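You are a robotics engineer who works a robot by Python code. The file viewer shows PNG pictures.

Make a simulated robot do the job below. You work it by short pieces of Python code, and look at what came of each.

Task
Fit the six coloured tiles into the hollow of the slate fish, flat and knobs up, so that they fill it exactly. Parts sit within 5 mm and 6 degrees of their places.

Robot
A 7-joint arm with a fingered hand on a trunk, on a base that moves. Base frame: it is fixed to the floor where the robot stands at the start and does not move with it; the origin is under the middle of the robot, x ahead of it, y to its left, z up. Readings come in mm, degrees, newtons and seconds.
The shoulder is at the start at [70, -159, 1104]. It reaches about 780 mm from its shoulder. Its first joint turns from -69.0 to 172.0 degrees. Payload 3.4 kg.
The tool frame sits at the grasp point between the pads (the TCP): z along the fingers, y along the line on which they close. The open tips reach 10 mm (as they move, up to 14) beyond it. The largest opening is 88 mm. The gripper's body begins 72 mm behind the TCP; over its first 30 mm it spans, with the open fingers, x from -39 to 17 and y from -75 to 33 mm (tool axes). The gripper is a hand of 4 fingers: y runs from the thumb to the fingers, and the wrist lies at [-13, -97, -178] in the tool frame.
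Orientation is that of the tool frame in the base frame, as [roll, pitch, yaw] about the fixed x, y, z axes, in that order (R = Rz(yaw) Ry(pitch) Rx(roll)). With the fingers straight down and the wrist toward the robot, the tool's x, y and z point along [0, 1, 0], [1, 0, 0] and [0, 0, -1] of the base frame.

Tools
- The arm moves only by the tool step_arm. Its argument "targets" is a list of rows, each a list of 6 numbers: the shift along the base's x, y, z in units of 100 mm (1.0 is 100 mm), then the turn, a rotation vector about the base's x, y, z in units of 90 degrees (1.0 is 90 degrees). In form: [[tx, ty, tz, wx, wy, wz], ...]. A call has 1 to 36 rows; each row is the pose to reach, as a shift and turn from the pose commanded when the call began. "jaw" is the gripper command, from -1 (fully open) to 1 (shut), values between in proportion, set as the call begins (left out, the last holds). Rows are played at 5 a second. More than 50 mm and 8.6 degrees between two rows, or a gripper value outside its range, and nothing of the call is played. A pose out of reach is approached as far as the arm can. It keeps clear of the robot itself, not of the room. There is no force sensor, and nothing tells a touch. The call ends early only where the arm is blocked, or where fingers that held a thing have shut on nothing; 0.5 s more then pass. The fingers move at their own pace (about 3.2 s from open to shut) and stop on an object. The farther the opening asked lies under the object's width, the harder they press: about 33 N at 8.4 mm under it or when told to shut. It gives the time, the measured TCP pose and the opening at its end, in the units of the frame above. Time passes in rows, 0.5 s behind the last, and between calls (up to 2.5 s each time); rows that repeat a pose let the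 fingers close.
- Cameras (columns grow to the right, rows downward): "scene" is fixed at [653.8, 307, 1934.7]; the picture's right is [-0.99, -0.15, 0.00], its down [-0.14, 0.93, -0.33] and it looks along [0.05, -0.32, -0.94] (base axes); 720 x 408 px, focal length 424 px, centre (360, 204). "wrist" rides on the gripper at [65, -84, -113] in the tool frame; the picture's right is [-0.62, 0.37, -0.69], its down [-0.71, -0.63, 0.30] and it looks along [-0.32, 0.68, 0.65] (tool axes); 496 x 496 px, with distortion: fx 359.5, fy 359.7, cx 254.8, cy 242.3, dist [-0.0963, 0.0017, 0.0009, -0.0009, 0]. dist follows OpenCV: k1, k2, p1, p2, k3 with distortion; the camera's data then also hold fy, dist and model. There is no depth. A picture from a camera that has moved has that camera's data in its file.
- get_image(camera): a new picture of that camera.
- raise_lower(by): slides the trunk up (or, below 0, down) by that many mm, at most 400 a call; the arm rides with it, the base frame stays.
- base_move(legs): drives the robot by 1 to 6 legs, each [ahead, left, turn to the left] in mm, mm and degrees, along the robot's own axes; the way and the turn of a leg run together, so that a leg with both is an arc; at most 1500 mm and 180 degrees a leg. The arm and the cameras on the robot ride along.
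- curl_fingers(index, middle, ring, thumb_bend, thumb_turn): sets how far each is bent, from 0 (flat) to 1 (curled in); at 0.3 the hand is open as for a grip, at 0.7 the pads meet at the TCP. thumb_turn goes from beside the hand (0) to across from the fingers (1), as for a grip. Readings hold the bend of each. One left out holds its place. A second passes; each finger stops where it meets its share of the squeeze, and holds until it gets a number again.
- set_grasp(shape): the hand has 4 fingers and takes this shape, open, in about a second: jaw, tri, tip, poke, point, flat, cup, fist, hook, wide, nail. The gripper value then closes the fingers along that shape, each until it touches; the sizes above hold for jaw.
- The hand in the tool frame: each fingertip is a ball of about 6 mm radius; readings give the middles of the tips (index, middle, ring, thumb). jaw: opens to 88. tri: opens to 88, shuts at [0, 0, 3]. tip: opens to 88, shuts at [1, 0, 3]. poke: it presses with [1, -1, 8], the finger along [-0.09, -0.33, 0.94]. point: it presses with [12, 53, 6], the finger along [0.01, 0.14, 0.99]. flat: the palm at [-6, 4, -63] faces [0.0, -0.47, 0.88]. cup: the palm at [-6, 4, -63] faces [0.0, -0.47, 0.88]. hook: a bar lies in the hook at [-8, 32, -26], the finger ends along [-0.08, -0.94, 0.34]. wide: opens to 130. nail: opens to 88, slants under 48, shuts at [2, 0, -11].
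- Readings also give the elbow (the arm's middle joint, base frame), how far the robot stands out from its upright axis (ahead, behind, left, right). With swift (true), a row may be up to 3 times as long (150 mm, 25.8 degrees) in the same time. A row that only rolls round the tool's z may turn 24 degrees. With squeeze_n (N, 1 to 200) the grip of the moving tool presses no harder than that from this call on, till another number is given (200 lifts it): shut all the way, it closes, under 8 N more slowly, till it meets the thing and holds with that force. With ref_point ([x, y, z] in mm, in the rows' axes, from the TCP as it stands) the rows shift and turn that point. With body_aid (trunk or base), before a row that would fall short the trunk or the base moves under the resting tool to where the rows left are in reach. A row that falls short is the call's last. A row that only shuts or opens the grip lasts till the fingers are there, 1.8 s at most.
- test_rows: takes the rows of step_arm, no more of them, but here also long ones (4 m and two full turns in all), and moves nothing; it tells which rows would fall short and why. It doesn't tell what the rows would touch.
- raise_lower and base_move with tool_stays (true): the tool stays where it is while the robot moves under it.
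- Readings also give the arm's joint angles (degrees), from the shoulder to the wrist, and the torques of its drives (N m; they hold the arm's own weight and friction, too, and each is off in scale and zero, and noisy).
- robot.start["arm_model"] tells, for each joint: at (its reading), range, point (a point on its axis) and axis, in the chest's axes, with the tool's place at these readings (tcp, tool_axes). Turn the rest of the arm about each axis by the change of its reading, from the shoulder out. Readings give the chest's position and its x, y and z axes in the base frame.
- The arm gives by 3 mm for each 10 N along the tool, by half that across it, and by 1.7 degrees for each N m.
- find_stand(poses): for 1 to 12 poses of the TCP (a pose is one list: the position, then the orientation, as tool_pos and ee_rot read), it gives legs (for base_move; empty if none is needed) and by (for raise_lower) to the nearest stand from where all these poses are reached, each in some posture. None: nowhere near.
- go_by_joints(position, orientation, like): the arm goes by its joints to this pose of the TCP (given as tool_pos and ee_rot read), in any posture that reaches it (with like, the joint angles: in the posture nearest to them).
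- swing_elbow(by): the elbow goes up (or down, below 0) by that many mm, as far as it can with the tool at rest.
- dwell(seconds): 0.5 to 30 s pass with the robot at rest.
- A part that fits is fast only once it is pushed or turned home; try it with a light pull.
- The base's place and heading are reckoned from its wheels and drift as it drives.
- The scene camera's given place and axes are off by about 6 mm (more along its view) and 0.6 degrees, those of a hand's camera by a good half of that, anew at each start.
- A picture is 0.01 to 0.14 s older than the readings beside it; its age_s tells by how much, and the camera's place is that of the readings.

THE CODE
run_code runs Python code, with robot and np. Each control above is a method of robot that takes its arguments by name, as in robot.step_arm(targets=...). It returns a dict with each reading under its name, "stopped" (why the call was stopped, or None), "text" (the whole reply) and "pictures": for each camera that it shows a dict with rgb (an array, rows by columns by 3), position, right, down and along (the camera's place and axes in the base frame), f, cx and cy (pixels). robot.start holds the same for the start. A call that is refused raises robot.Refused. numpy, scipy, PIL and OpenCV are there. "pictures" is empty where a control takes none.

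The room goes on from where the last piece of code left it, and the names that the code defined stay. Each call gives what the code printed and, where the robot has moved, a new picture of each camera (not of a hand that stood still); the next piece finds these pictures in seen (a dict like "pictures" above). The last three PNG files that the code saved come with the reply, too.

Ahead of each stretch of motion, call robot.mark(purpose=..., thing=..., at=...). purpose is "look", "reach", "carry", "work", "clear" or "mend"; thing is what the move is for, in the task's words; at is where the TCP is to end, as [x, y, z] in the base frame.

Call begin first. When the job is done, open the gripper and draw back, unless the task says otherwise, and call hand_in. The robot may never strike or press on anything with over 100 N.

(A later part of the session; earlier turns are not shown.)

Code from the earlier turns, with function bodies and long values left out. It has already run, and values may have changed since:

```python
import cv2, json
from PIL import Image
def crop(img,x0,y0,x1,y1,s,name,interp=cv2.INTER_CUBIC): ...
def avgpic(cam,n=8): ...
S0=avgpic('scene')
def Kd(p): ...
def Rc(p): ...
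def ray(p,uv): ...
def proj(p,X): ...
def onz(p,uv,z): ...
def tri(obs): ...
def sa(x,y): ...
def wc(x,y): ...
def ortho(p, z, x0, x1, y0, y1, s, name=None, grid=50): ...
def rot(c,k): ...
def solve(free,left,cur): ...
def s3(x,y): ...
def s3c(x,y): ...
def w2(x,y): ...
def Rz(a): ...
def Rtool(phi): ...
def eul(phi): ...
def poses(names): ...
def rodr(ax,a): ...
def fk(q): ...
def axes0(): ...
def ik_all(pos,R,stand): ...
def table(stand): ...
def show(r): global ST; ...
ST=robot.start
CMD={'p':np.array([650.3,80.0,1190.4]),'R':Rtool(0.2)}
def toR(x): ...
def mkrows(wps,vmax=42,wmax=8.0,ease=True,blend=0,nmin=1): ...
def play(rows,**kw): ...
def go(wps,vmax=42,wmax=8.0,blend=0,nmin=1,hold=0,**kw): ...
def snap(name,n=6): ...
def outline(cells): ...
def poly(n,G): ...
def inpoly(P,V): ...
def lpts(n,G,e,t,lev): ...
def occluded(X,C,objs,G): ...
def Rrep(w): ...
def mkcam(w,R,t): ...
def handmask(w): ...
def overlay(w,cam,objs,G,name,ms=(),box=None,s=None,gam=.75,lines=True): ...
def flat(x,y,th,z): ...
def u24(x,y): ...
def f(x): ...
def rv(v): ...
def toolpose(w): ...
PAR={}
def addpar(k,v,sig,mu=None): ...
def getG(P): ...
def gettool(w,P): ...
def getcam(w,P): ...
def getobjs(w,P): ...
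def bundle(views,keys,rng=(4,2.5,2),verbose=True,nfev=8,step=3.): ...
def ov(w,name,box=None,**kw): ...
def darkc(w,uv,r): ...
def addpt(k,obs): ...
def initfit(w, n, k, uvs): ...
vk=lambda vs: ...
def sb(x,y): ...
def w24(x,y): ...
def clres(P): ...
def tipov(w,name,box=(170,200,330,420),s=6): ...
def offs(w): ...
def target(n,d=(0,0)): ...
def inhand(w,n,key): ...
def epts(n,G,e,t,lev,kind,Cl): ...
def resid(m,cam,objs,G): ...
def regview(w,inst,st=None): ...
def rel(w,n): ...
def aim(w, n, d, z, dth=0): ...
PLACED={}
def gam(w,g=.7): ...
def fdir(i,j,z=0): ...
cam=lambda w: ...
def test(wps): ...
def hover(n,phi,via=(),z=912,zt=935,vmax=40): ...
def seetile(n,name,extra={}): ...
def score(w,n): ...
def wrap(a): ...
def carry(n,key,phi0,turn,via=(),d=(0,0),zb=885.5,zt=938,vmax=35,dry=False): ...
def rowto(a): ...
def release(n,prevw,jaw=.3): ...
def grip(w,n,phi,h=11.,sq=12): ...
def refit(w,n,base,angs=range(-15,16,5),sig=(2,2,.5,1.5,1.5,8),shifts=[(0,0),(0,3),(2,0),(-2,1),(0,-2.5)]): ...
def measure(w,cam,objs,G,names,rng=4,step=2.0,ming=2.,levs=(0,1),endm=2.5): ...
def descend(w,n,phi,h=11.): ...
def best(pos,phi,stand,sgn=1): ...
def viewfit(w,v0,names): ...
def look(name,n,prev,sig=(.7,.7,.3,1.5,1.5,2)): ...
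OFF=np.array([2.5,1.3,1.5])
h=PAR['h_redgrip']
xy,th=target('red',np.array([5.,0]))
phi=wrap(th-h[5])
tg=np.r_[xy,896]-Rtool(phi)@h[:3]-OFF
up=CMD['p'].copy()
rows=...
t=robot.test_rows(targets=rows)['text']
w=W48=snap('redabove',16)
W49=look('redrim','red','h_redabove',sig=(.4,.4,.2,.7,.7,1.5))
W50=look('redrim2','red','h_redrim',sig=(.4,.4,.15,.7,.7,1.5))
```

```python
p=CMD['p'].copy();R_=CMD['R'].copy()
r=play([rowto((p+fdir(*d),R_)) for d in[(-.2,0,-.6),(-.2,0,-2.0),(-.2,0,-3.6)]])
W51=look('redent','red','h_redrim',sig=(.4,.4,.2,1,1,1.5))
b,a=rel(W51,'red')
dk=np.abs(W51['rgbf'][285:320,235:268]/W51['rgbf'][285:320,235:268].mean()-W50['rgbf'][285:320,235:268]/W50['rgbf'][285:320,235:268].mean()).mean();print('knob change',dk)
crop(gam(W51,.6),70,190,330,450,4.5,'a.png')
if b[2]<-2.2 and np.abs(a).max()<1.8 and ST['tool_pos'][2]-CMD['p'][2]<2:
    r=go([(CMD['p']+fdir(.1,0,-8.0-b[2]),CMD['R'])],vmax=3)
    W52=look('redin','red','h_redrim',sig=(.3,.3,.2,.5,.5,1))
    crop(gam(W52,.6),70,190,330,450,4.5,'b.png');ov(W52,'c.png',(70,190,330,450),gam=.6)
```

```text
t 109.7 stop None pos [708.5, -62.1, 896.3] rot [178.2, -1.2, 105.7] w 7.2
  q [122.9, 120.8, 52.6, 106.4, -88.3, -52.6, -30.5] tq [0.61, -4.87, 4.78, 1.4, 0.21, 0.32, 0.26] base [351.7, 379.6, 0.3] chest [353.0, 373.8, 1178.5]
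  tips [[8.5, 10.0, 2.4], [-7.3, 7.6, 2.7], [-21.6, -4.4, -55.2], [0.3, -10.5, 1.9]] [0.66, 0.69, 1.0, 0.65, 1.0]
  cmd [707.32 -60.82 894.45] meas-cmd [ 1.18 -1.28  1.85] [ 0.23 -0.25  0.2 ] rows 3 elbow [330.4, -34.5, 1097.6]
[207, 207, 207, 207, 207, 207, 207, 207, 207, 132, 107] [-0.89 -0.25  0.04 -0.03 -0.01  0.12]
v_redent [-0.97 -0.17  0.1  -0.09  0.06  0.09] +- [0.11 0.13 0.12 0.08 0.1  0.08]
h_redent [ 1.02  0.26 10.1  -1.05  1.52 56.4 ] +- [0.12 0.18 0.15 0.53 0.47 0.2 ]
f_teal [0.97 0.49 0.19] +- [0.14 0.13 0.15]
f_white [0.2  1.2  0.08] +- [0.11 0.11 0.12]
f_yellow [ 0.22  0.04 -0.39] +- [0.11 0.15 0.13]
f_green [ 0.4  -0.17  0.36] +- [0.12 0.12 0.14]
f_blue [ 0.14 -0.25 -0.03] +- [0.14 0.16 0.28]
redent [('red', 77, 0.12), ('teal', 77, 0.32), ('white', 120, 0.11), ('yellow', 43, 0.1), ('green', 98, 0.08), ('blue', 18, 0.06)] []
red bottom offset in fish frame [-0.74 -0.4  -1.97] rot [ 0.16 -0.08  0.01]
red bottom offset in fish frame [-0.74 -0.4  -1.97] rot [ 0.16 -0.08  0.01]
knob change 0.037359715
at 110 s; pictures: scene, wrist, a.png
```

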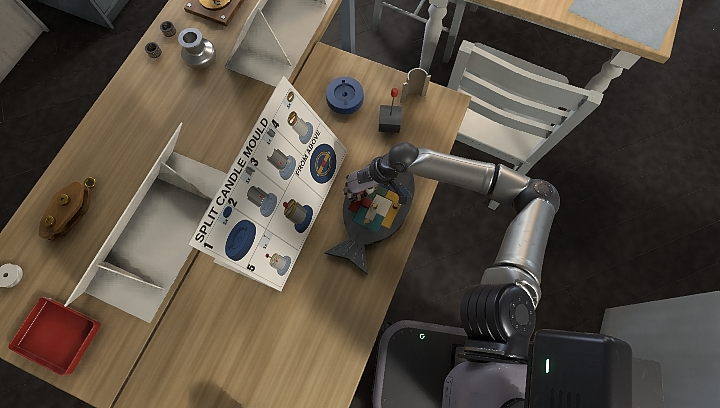

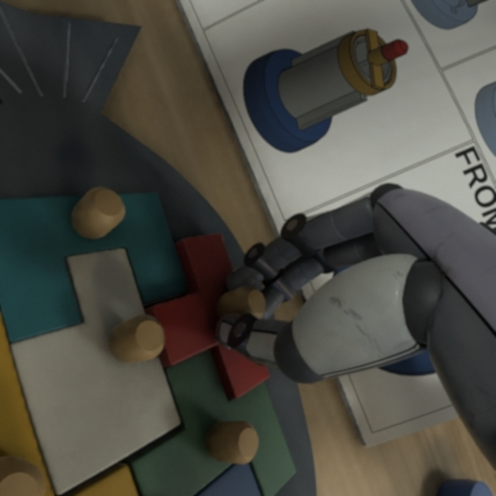

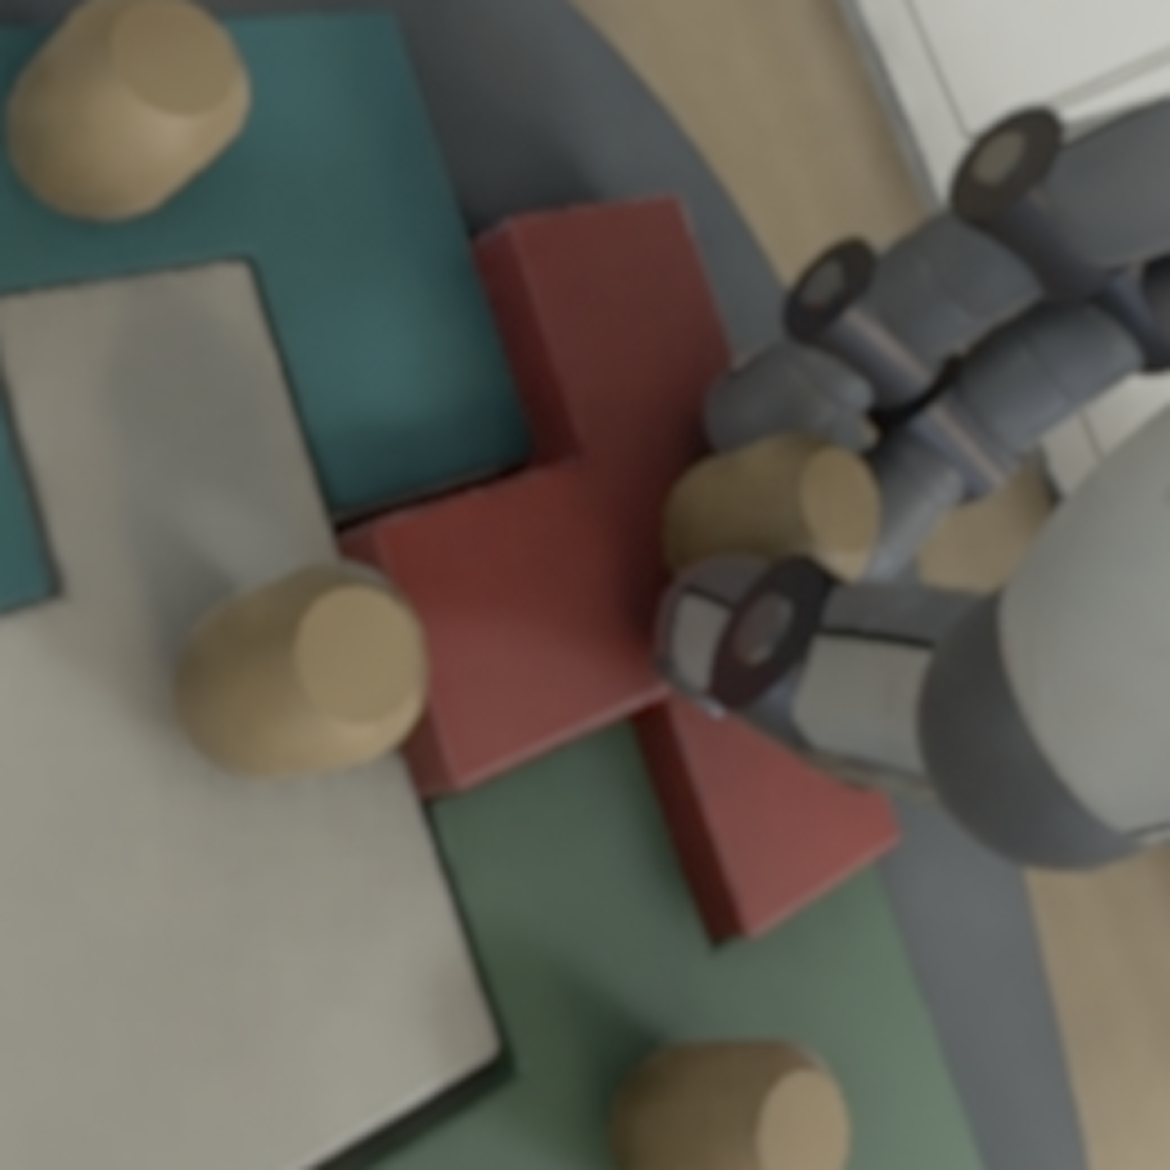

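```python
r=go([(CMD['p']+fdir(.4,.2,-5.2),CMD['R'])],vmax=3)
W52=look('redin','red','h_redrim',sig=(.3,.3,.2,.5,.5,1))
crop(gam(W52,.6),70,190,330,450,4.5,'b.png')
```

```text
t 110.6 stop None pos [709.3, -62.9, 891.1] rot [178.2, -1.2, 105.7] w 7.2
  q [123.0, 120.6, 51.4, 105.9, -88.3, -51.4, -31.0] tq [0.67, -4.91, 4.78, 0.97, 0.25, 0.33, 0.19] base [351.7, 379.6, 0.3] chest [352.9, 373.8, 1178.5]
  tips [[8.5, 10.0, 2.4], [-7.3, 7.6, 2.7], [-21.6, -4.4, -55.2], [0.3, -10.5, 1.9]] [0.66, 0.69, 1.0, 0.65, 1.0]
  cmd [707.77 -60.76 889.25] meas-cmd [ 1.53 -2.14  1.85] [ 0.23 -0.25  0.2 ] rows 2 elbow [332.2, -35.7, 1099.3]
[229, 229, 229, 228, 227, 155, 154, 147, 147, 141, 109] [-1.02  0.87 -0.91 -0.12  0.11  0.14]
v_redin [-1.01  0.94 -0.95 -0.17  0.16  0.14] +- [0.11 0.1  0.11 0.08 0.1  0.08]
h_redin [ 1.04  0.35 10.1  -1.36  1.52 57.02] +- [0.11 0.16 0.14 0.38 0.36 0.18]
f_teal [1.01 0.53 0.18] +- [0.13 0.11 0.15]
f_white [0.14 1.26 0.15] +- [0.11 0.1  0.12]
f_yellow [ 0.21  0.06 -0.35] +- [0.11 0.15 0.13]
f_green [ 0.42 -0.14  0.32] +- [0.12 0.11 0.15]
f_blue [ 0.16 -0.22 -0.03] +- [0.15 0.17 0.29]
redin [('red', 76, 0.09), ('fish', 7, 0.23), ('teal', 77, 0.3), ('white', 118, 0.13), ('yellow', 41, 0.11), ('green', 108, 0.08), ('blue', 13, 0.04)] []
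red bottom offset in fish frame [-0.04  0.12 -8.04] rot [-0.17 -0.2   0.66]
at 111 s; pictures: scene, wrist, b.png
```

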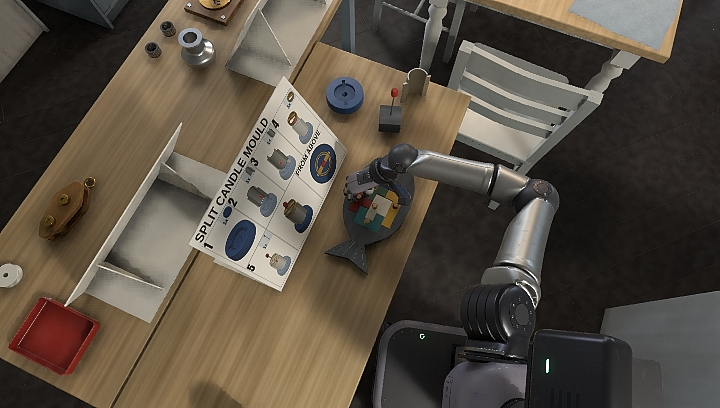

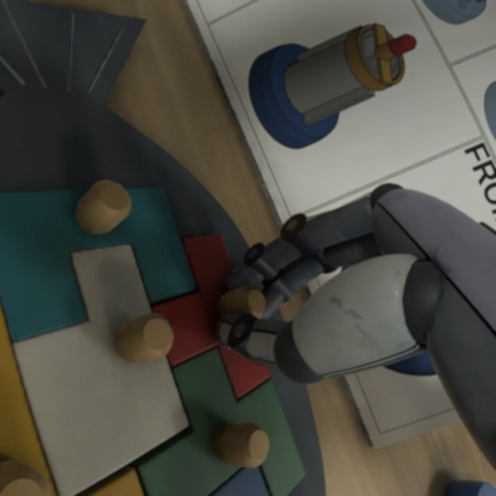

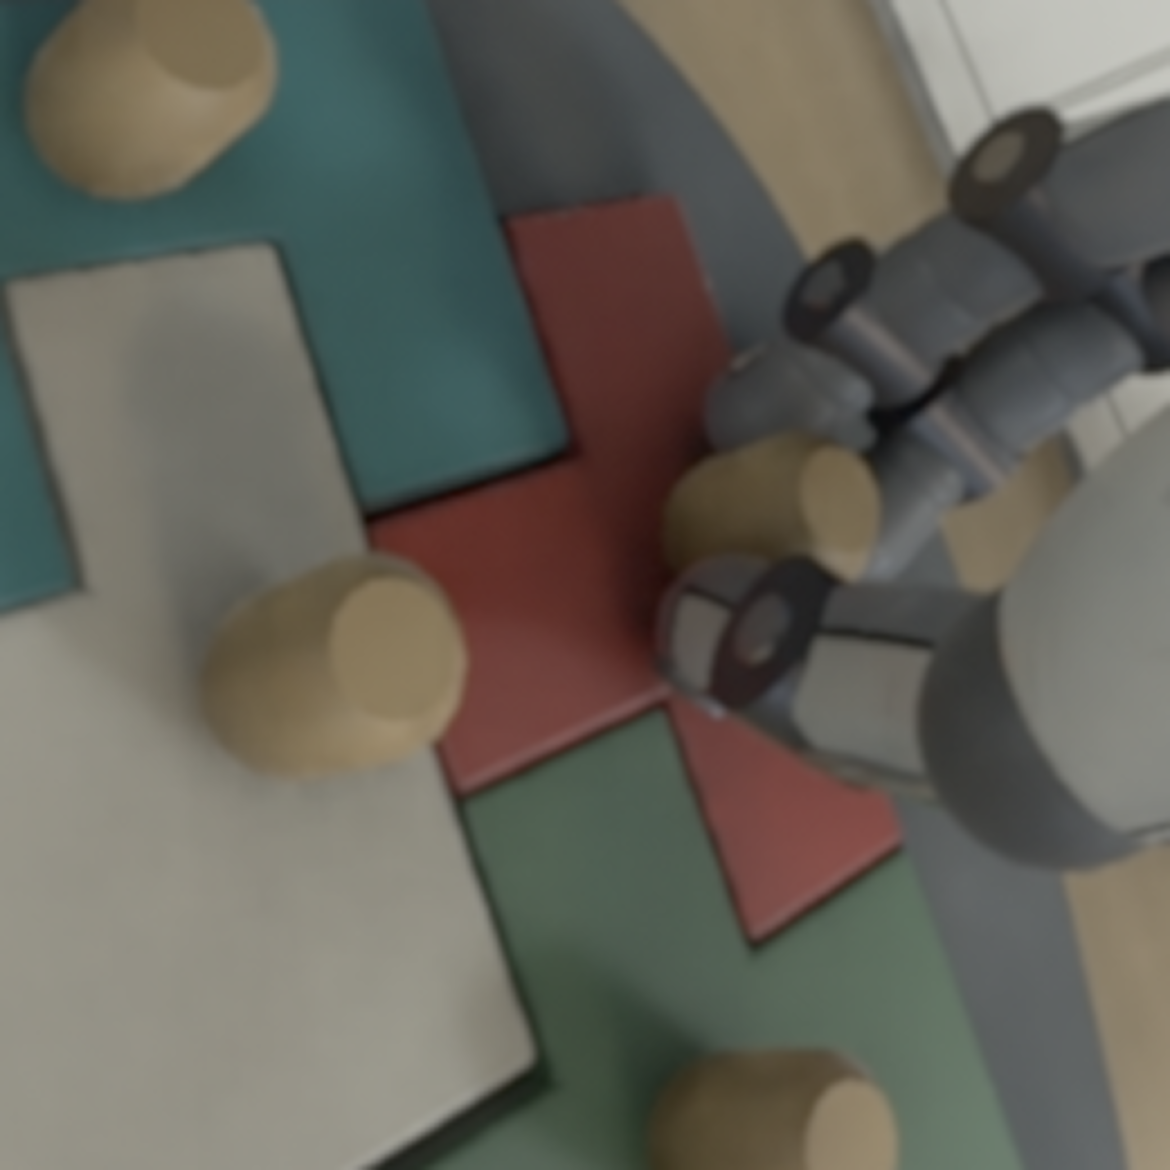

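```python
up=CMD['p'].copy();up[2]=945
rows=mkrows([(up,CMD['R']),((605,-135,1040),10)],30,8,True,.7)
t=robot.test_rows(targets=rows)['text'];assert t.startswith('every'),t
W53=release('red',W52,jaw=.35)
robot.mark(purpose='clear',thing='slate fish',at=[605.,-135.,1040.])
r=play(rows,jaw=-1);robot.get_image(camera='wrist')
W54=snap('final',16);regview(W54,{'fish':'o_fish',**PLACED})
for k in PLACED.values():addpar(k,np.r_[PAR[k][:3],0],[.6,.6,1,1])
viewfit(W54,[-1,0,0],list(PLACED));W54['use']=list(PLACED)
bundle([W54],vk([W54])+list(PLACED.values()),rng=(1.5,1.5),step=1.5)
crop(gam(W54),0,90,280,400,4,'a.png')
S4=avgpic('scene',6);crop(S4['rgb'],330,145,430,245,10,'b.png')
Image.fromarray(np.hstack([cv2.resize(s['rgb'][0:408,0:480],None,fx=1.7,fy=1.7,interpolation=cv2.INTER_CUBIC) for s in(S0,S4)])).save('c.png')
```

```text
t 111.9 stop None pos [709.0, -62.9, 891.0] rot [178.2, -1.2, 105.7] w 28.5
  q [123.0, 120.6, 51.4, 105.9, -88.3, -51.5, -30.9] tq [1.11, -5.36, 4.92, 1.02, 0.26, 0.27, 0.21] base [351.7, 379.6, 0.3] chest [352.9, 373.9, 1178.5]
  tips [[6.7, 20.4, 3.5], [-7.9, 20.1, 3.5], [-21.3, -6.5, -47.4], [0.6, -20.6, 2.0]] [0.57, 0.57, 0.96, 0.57, 1.0]
  cmd [707.77 -60.76 889.25] meas-cmd [ 1.23 -2.14  1.75] [ 0.23 -0.25  0.2 ] rows 1 elbow [332.2, -35.7, 1099.3]
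red bottom offset in fish frame [-0.04  0.12 -8.04] rot [-0.17 -0.2   0.66]
v_redrel [-0.86  0.84 -0.71 -0.03  0.03  0.06] +- [0.11 0.11 0.11 0.08 0.1  0.08]
f_teal [0.45 0.69 0.09] +- [0.14 0.12 0.15]
f_white [0.41 1.3  0.04] +- [0.11 0.1  0.12]
f_yellow [ 0.41  0.13 -0.51] +- [0.11 0.16 0.13]
f_green [ 0.44 -0.14  0.44] +- [0.13 0.12 0.16]
f_blue [ 0.22 -0.21 -0.02] +- [0.15 0.17 0.29]
f_red [-0.4  -0.04 -0.02] +- [0.22 0.13 0.22]
redrel [('fish', 13, 0.73), ('teal', 105, 0.21), ('white', 118, 0.15), ('yellow', 42, 0.17), ('green', 90, 0.12), ('blue', 13, 0.12), ('red', 61, 0.1)] []
t 114.2 stop None pos [606.0, -136.0, 1040.2] rot [179.9, -0.3, 100.0] w 82.4
  q [120.6, 129.7, 88.2, 104.7, -82.3, -85.4, -33.4] tq [-1.84, -4.8, 4.72, 0.88, 0.29, 0.18, 0.16] base [351.7, 379.6, 0.3] chest [352.0, 374.2, 1179.7]
  tips [[7.3, 47.6, 3.1], [-6.4, 49.8, 1.9], [-20.7, -5.9, -46.2], [1.1, -50.0, 0.9]] [0.31, 0.3, 0.95, 0.34, 0.97]
  cmd [ 605. -135. 1040.] meas-cmd [ 1.  -1.   0.2] [ 0.31 -0.05 -0.  ] rows 9 elbow [291.9, -16.7, 1099.6]
[338, 337, 337, 337, 337, 335, 335, 333, 332, 332, 332] [-1.13 -0.98  1.41  0.06 -0.01  0.03]
v_final [-0.21 -0.57 -0.27 -0.01 -0.01  0.02] +- [0.43 0.4  0.54 0.1  0.11 0.11]
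f_teal [ 0.67  0.44  0.12 -0.75] +- [0.4  0.36 0.28 0.64]
f_white [ 0.54  1.12 -0.06 -0.3 ] +- [0.38 0.35 0.26 0.69]
f_yellow [ 0.47  0.08 -0.85  0.12] +- [0.34 0.31 0.19 0.65]
f_green [-0.17 -0.11  1.04  0.02] +- [0.42 0.28 0.25 0.65]
f_blue [ 0.5   0.54 -0.31  1.56] +- [0.38 0.27 0.18 0.64]
f_red [-0.45 -0.12 -0.38 -0.39] +- [0.45 0.37 0.33 0.67]
final [('teal', 136, 0.13), ('white', 88, 0.08), ('yellow', 105, 0.07), ('green', 123, 0.22), ('blue', 127, 0.14), ('red', 83, 0.11)] []
at 114 s; pictures: scene, wrist, a.png, b.png, c.png
```

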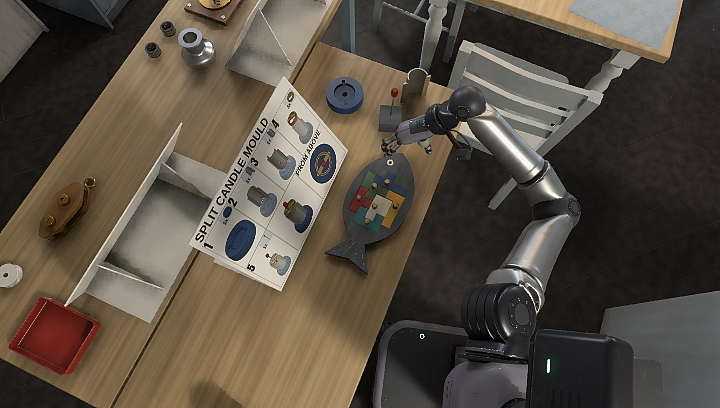

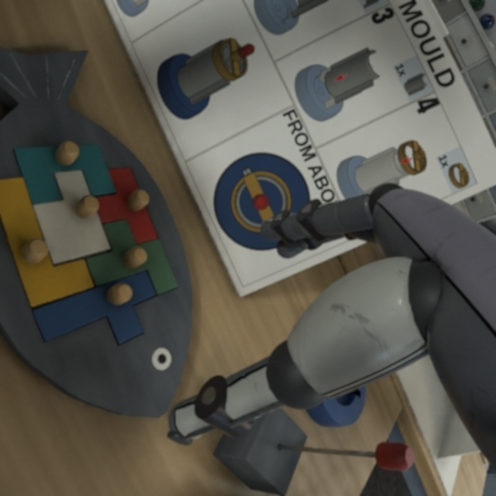

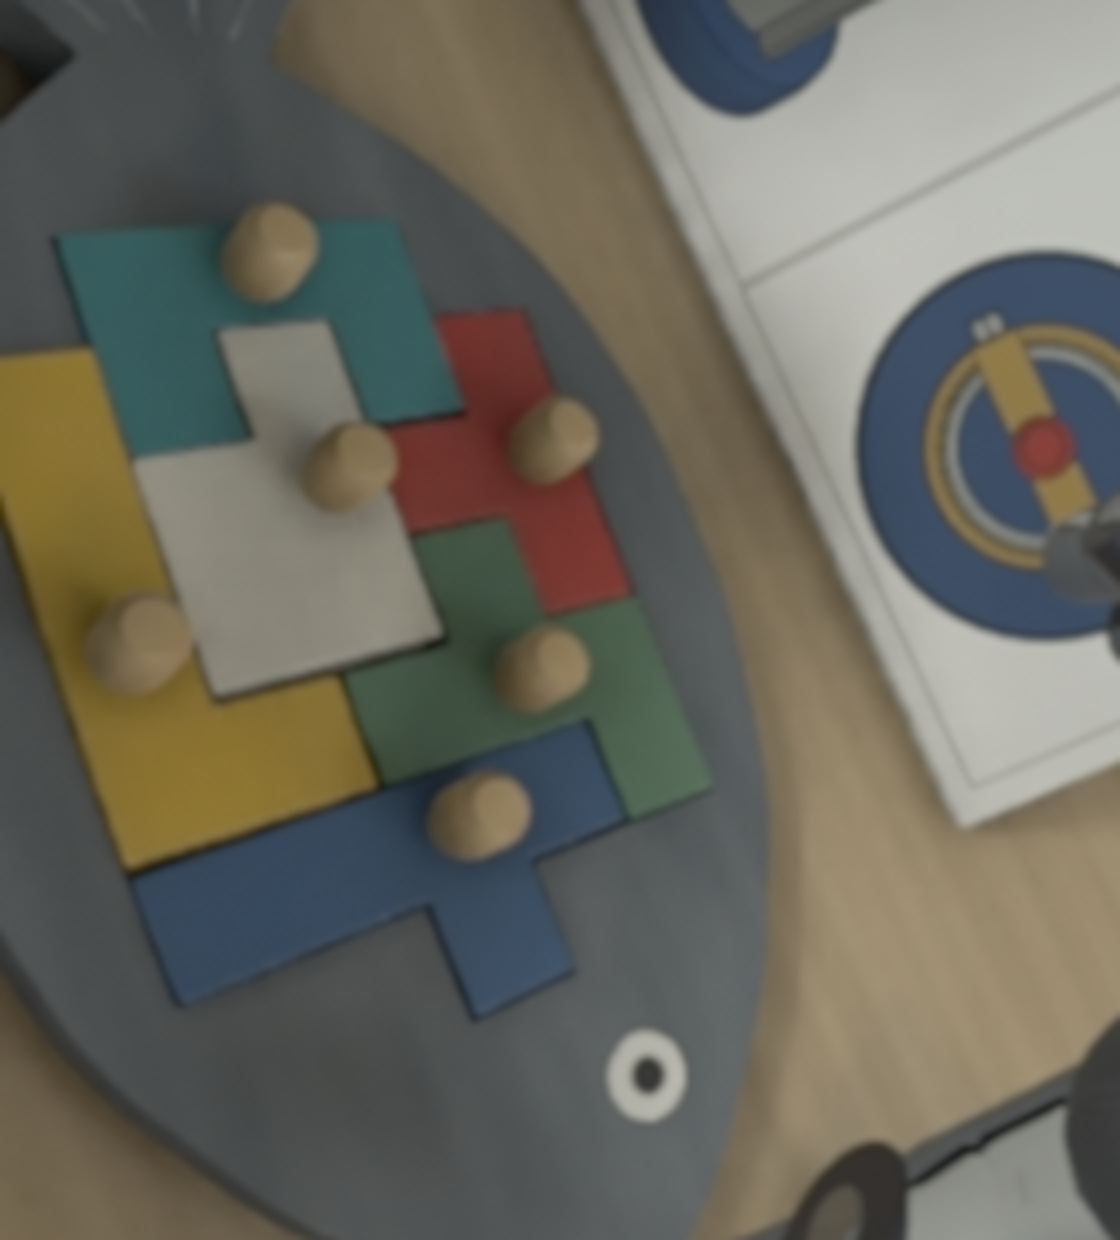

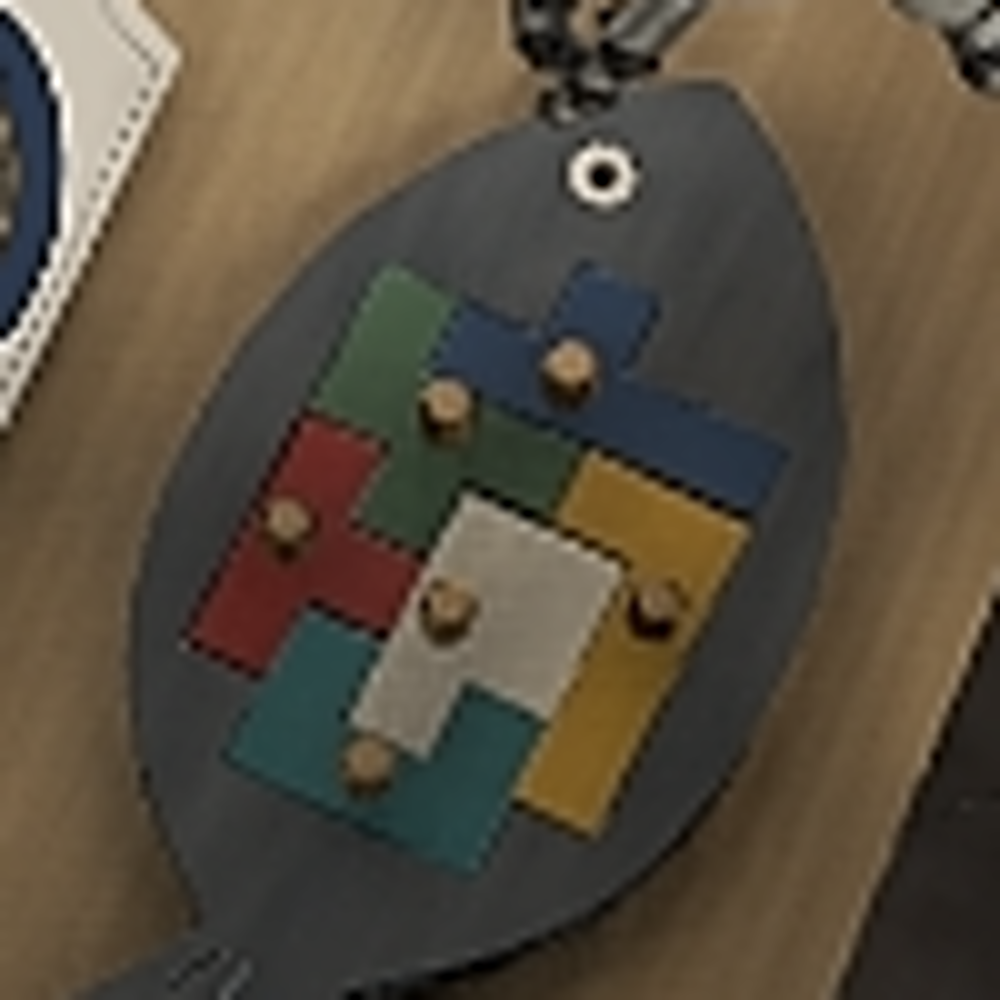

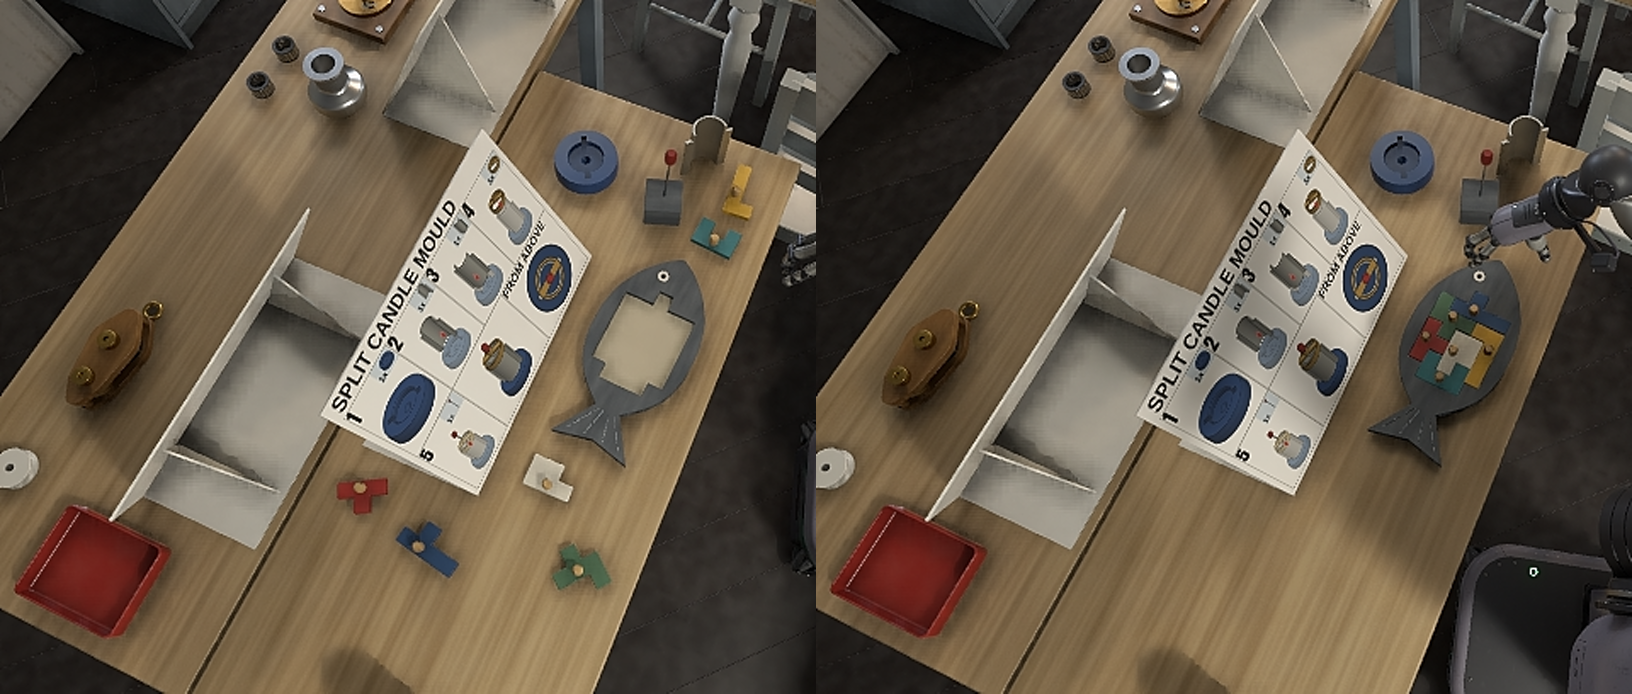

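Request:
hand_in()

```text
Handed in.
```

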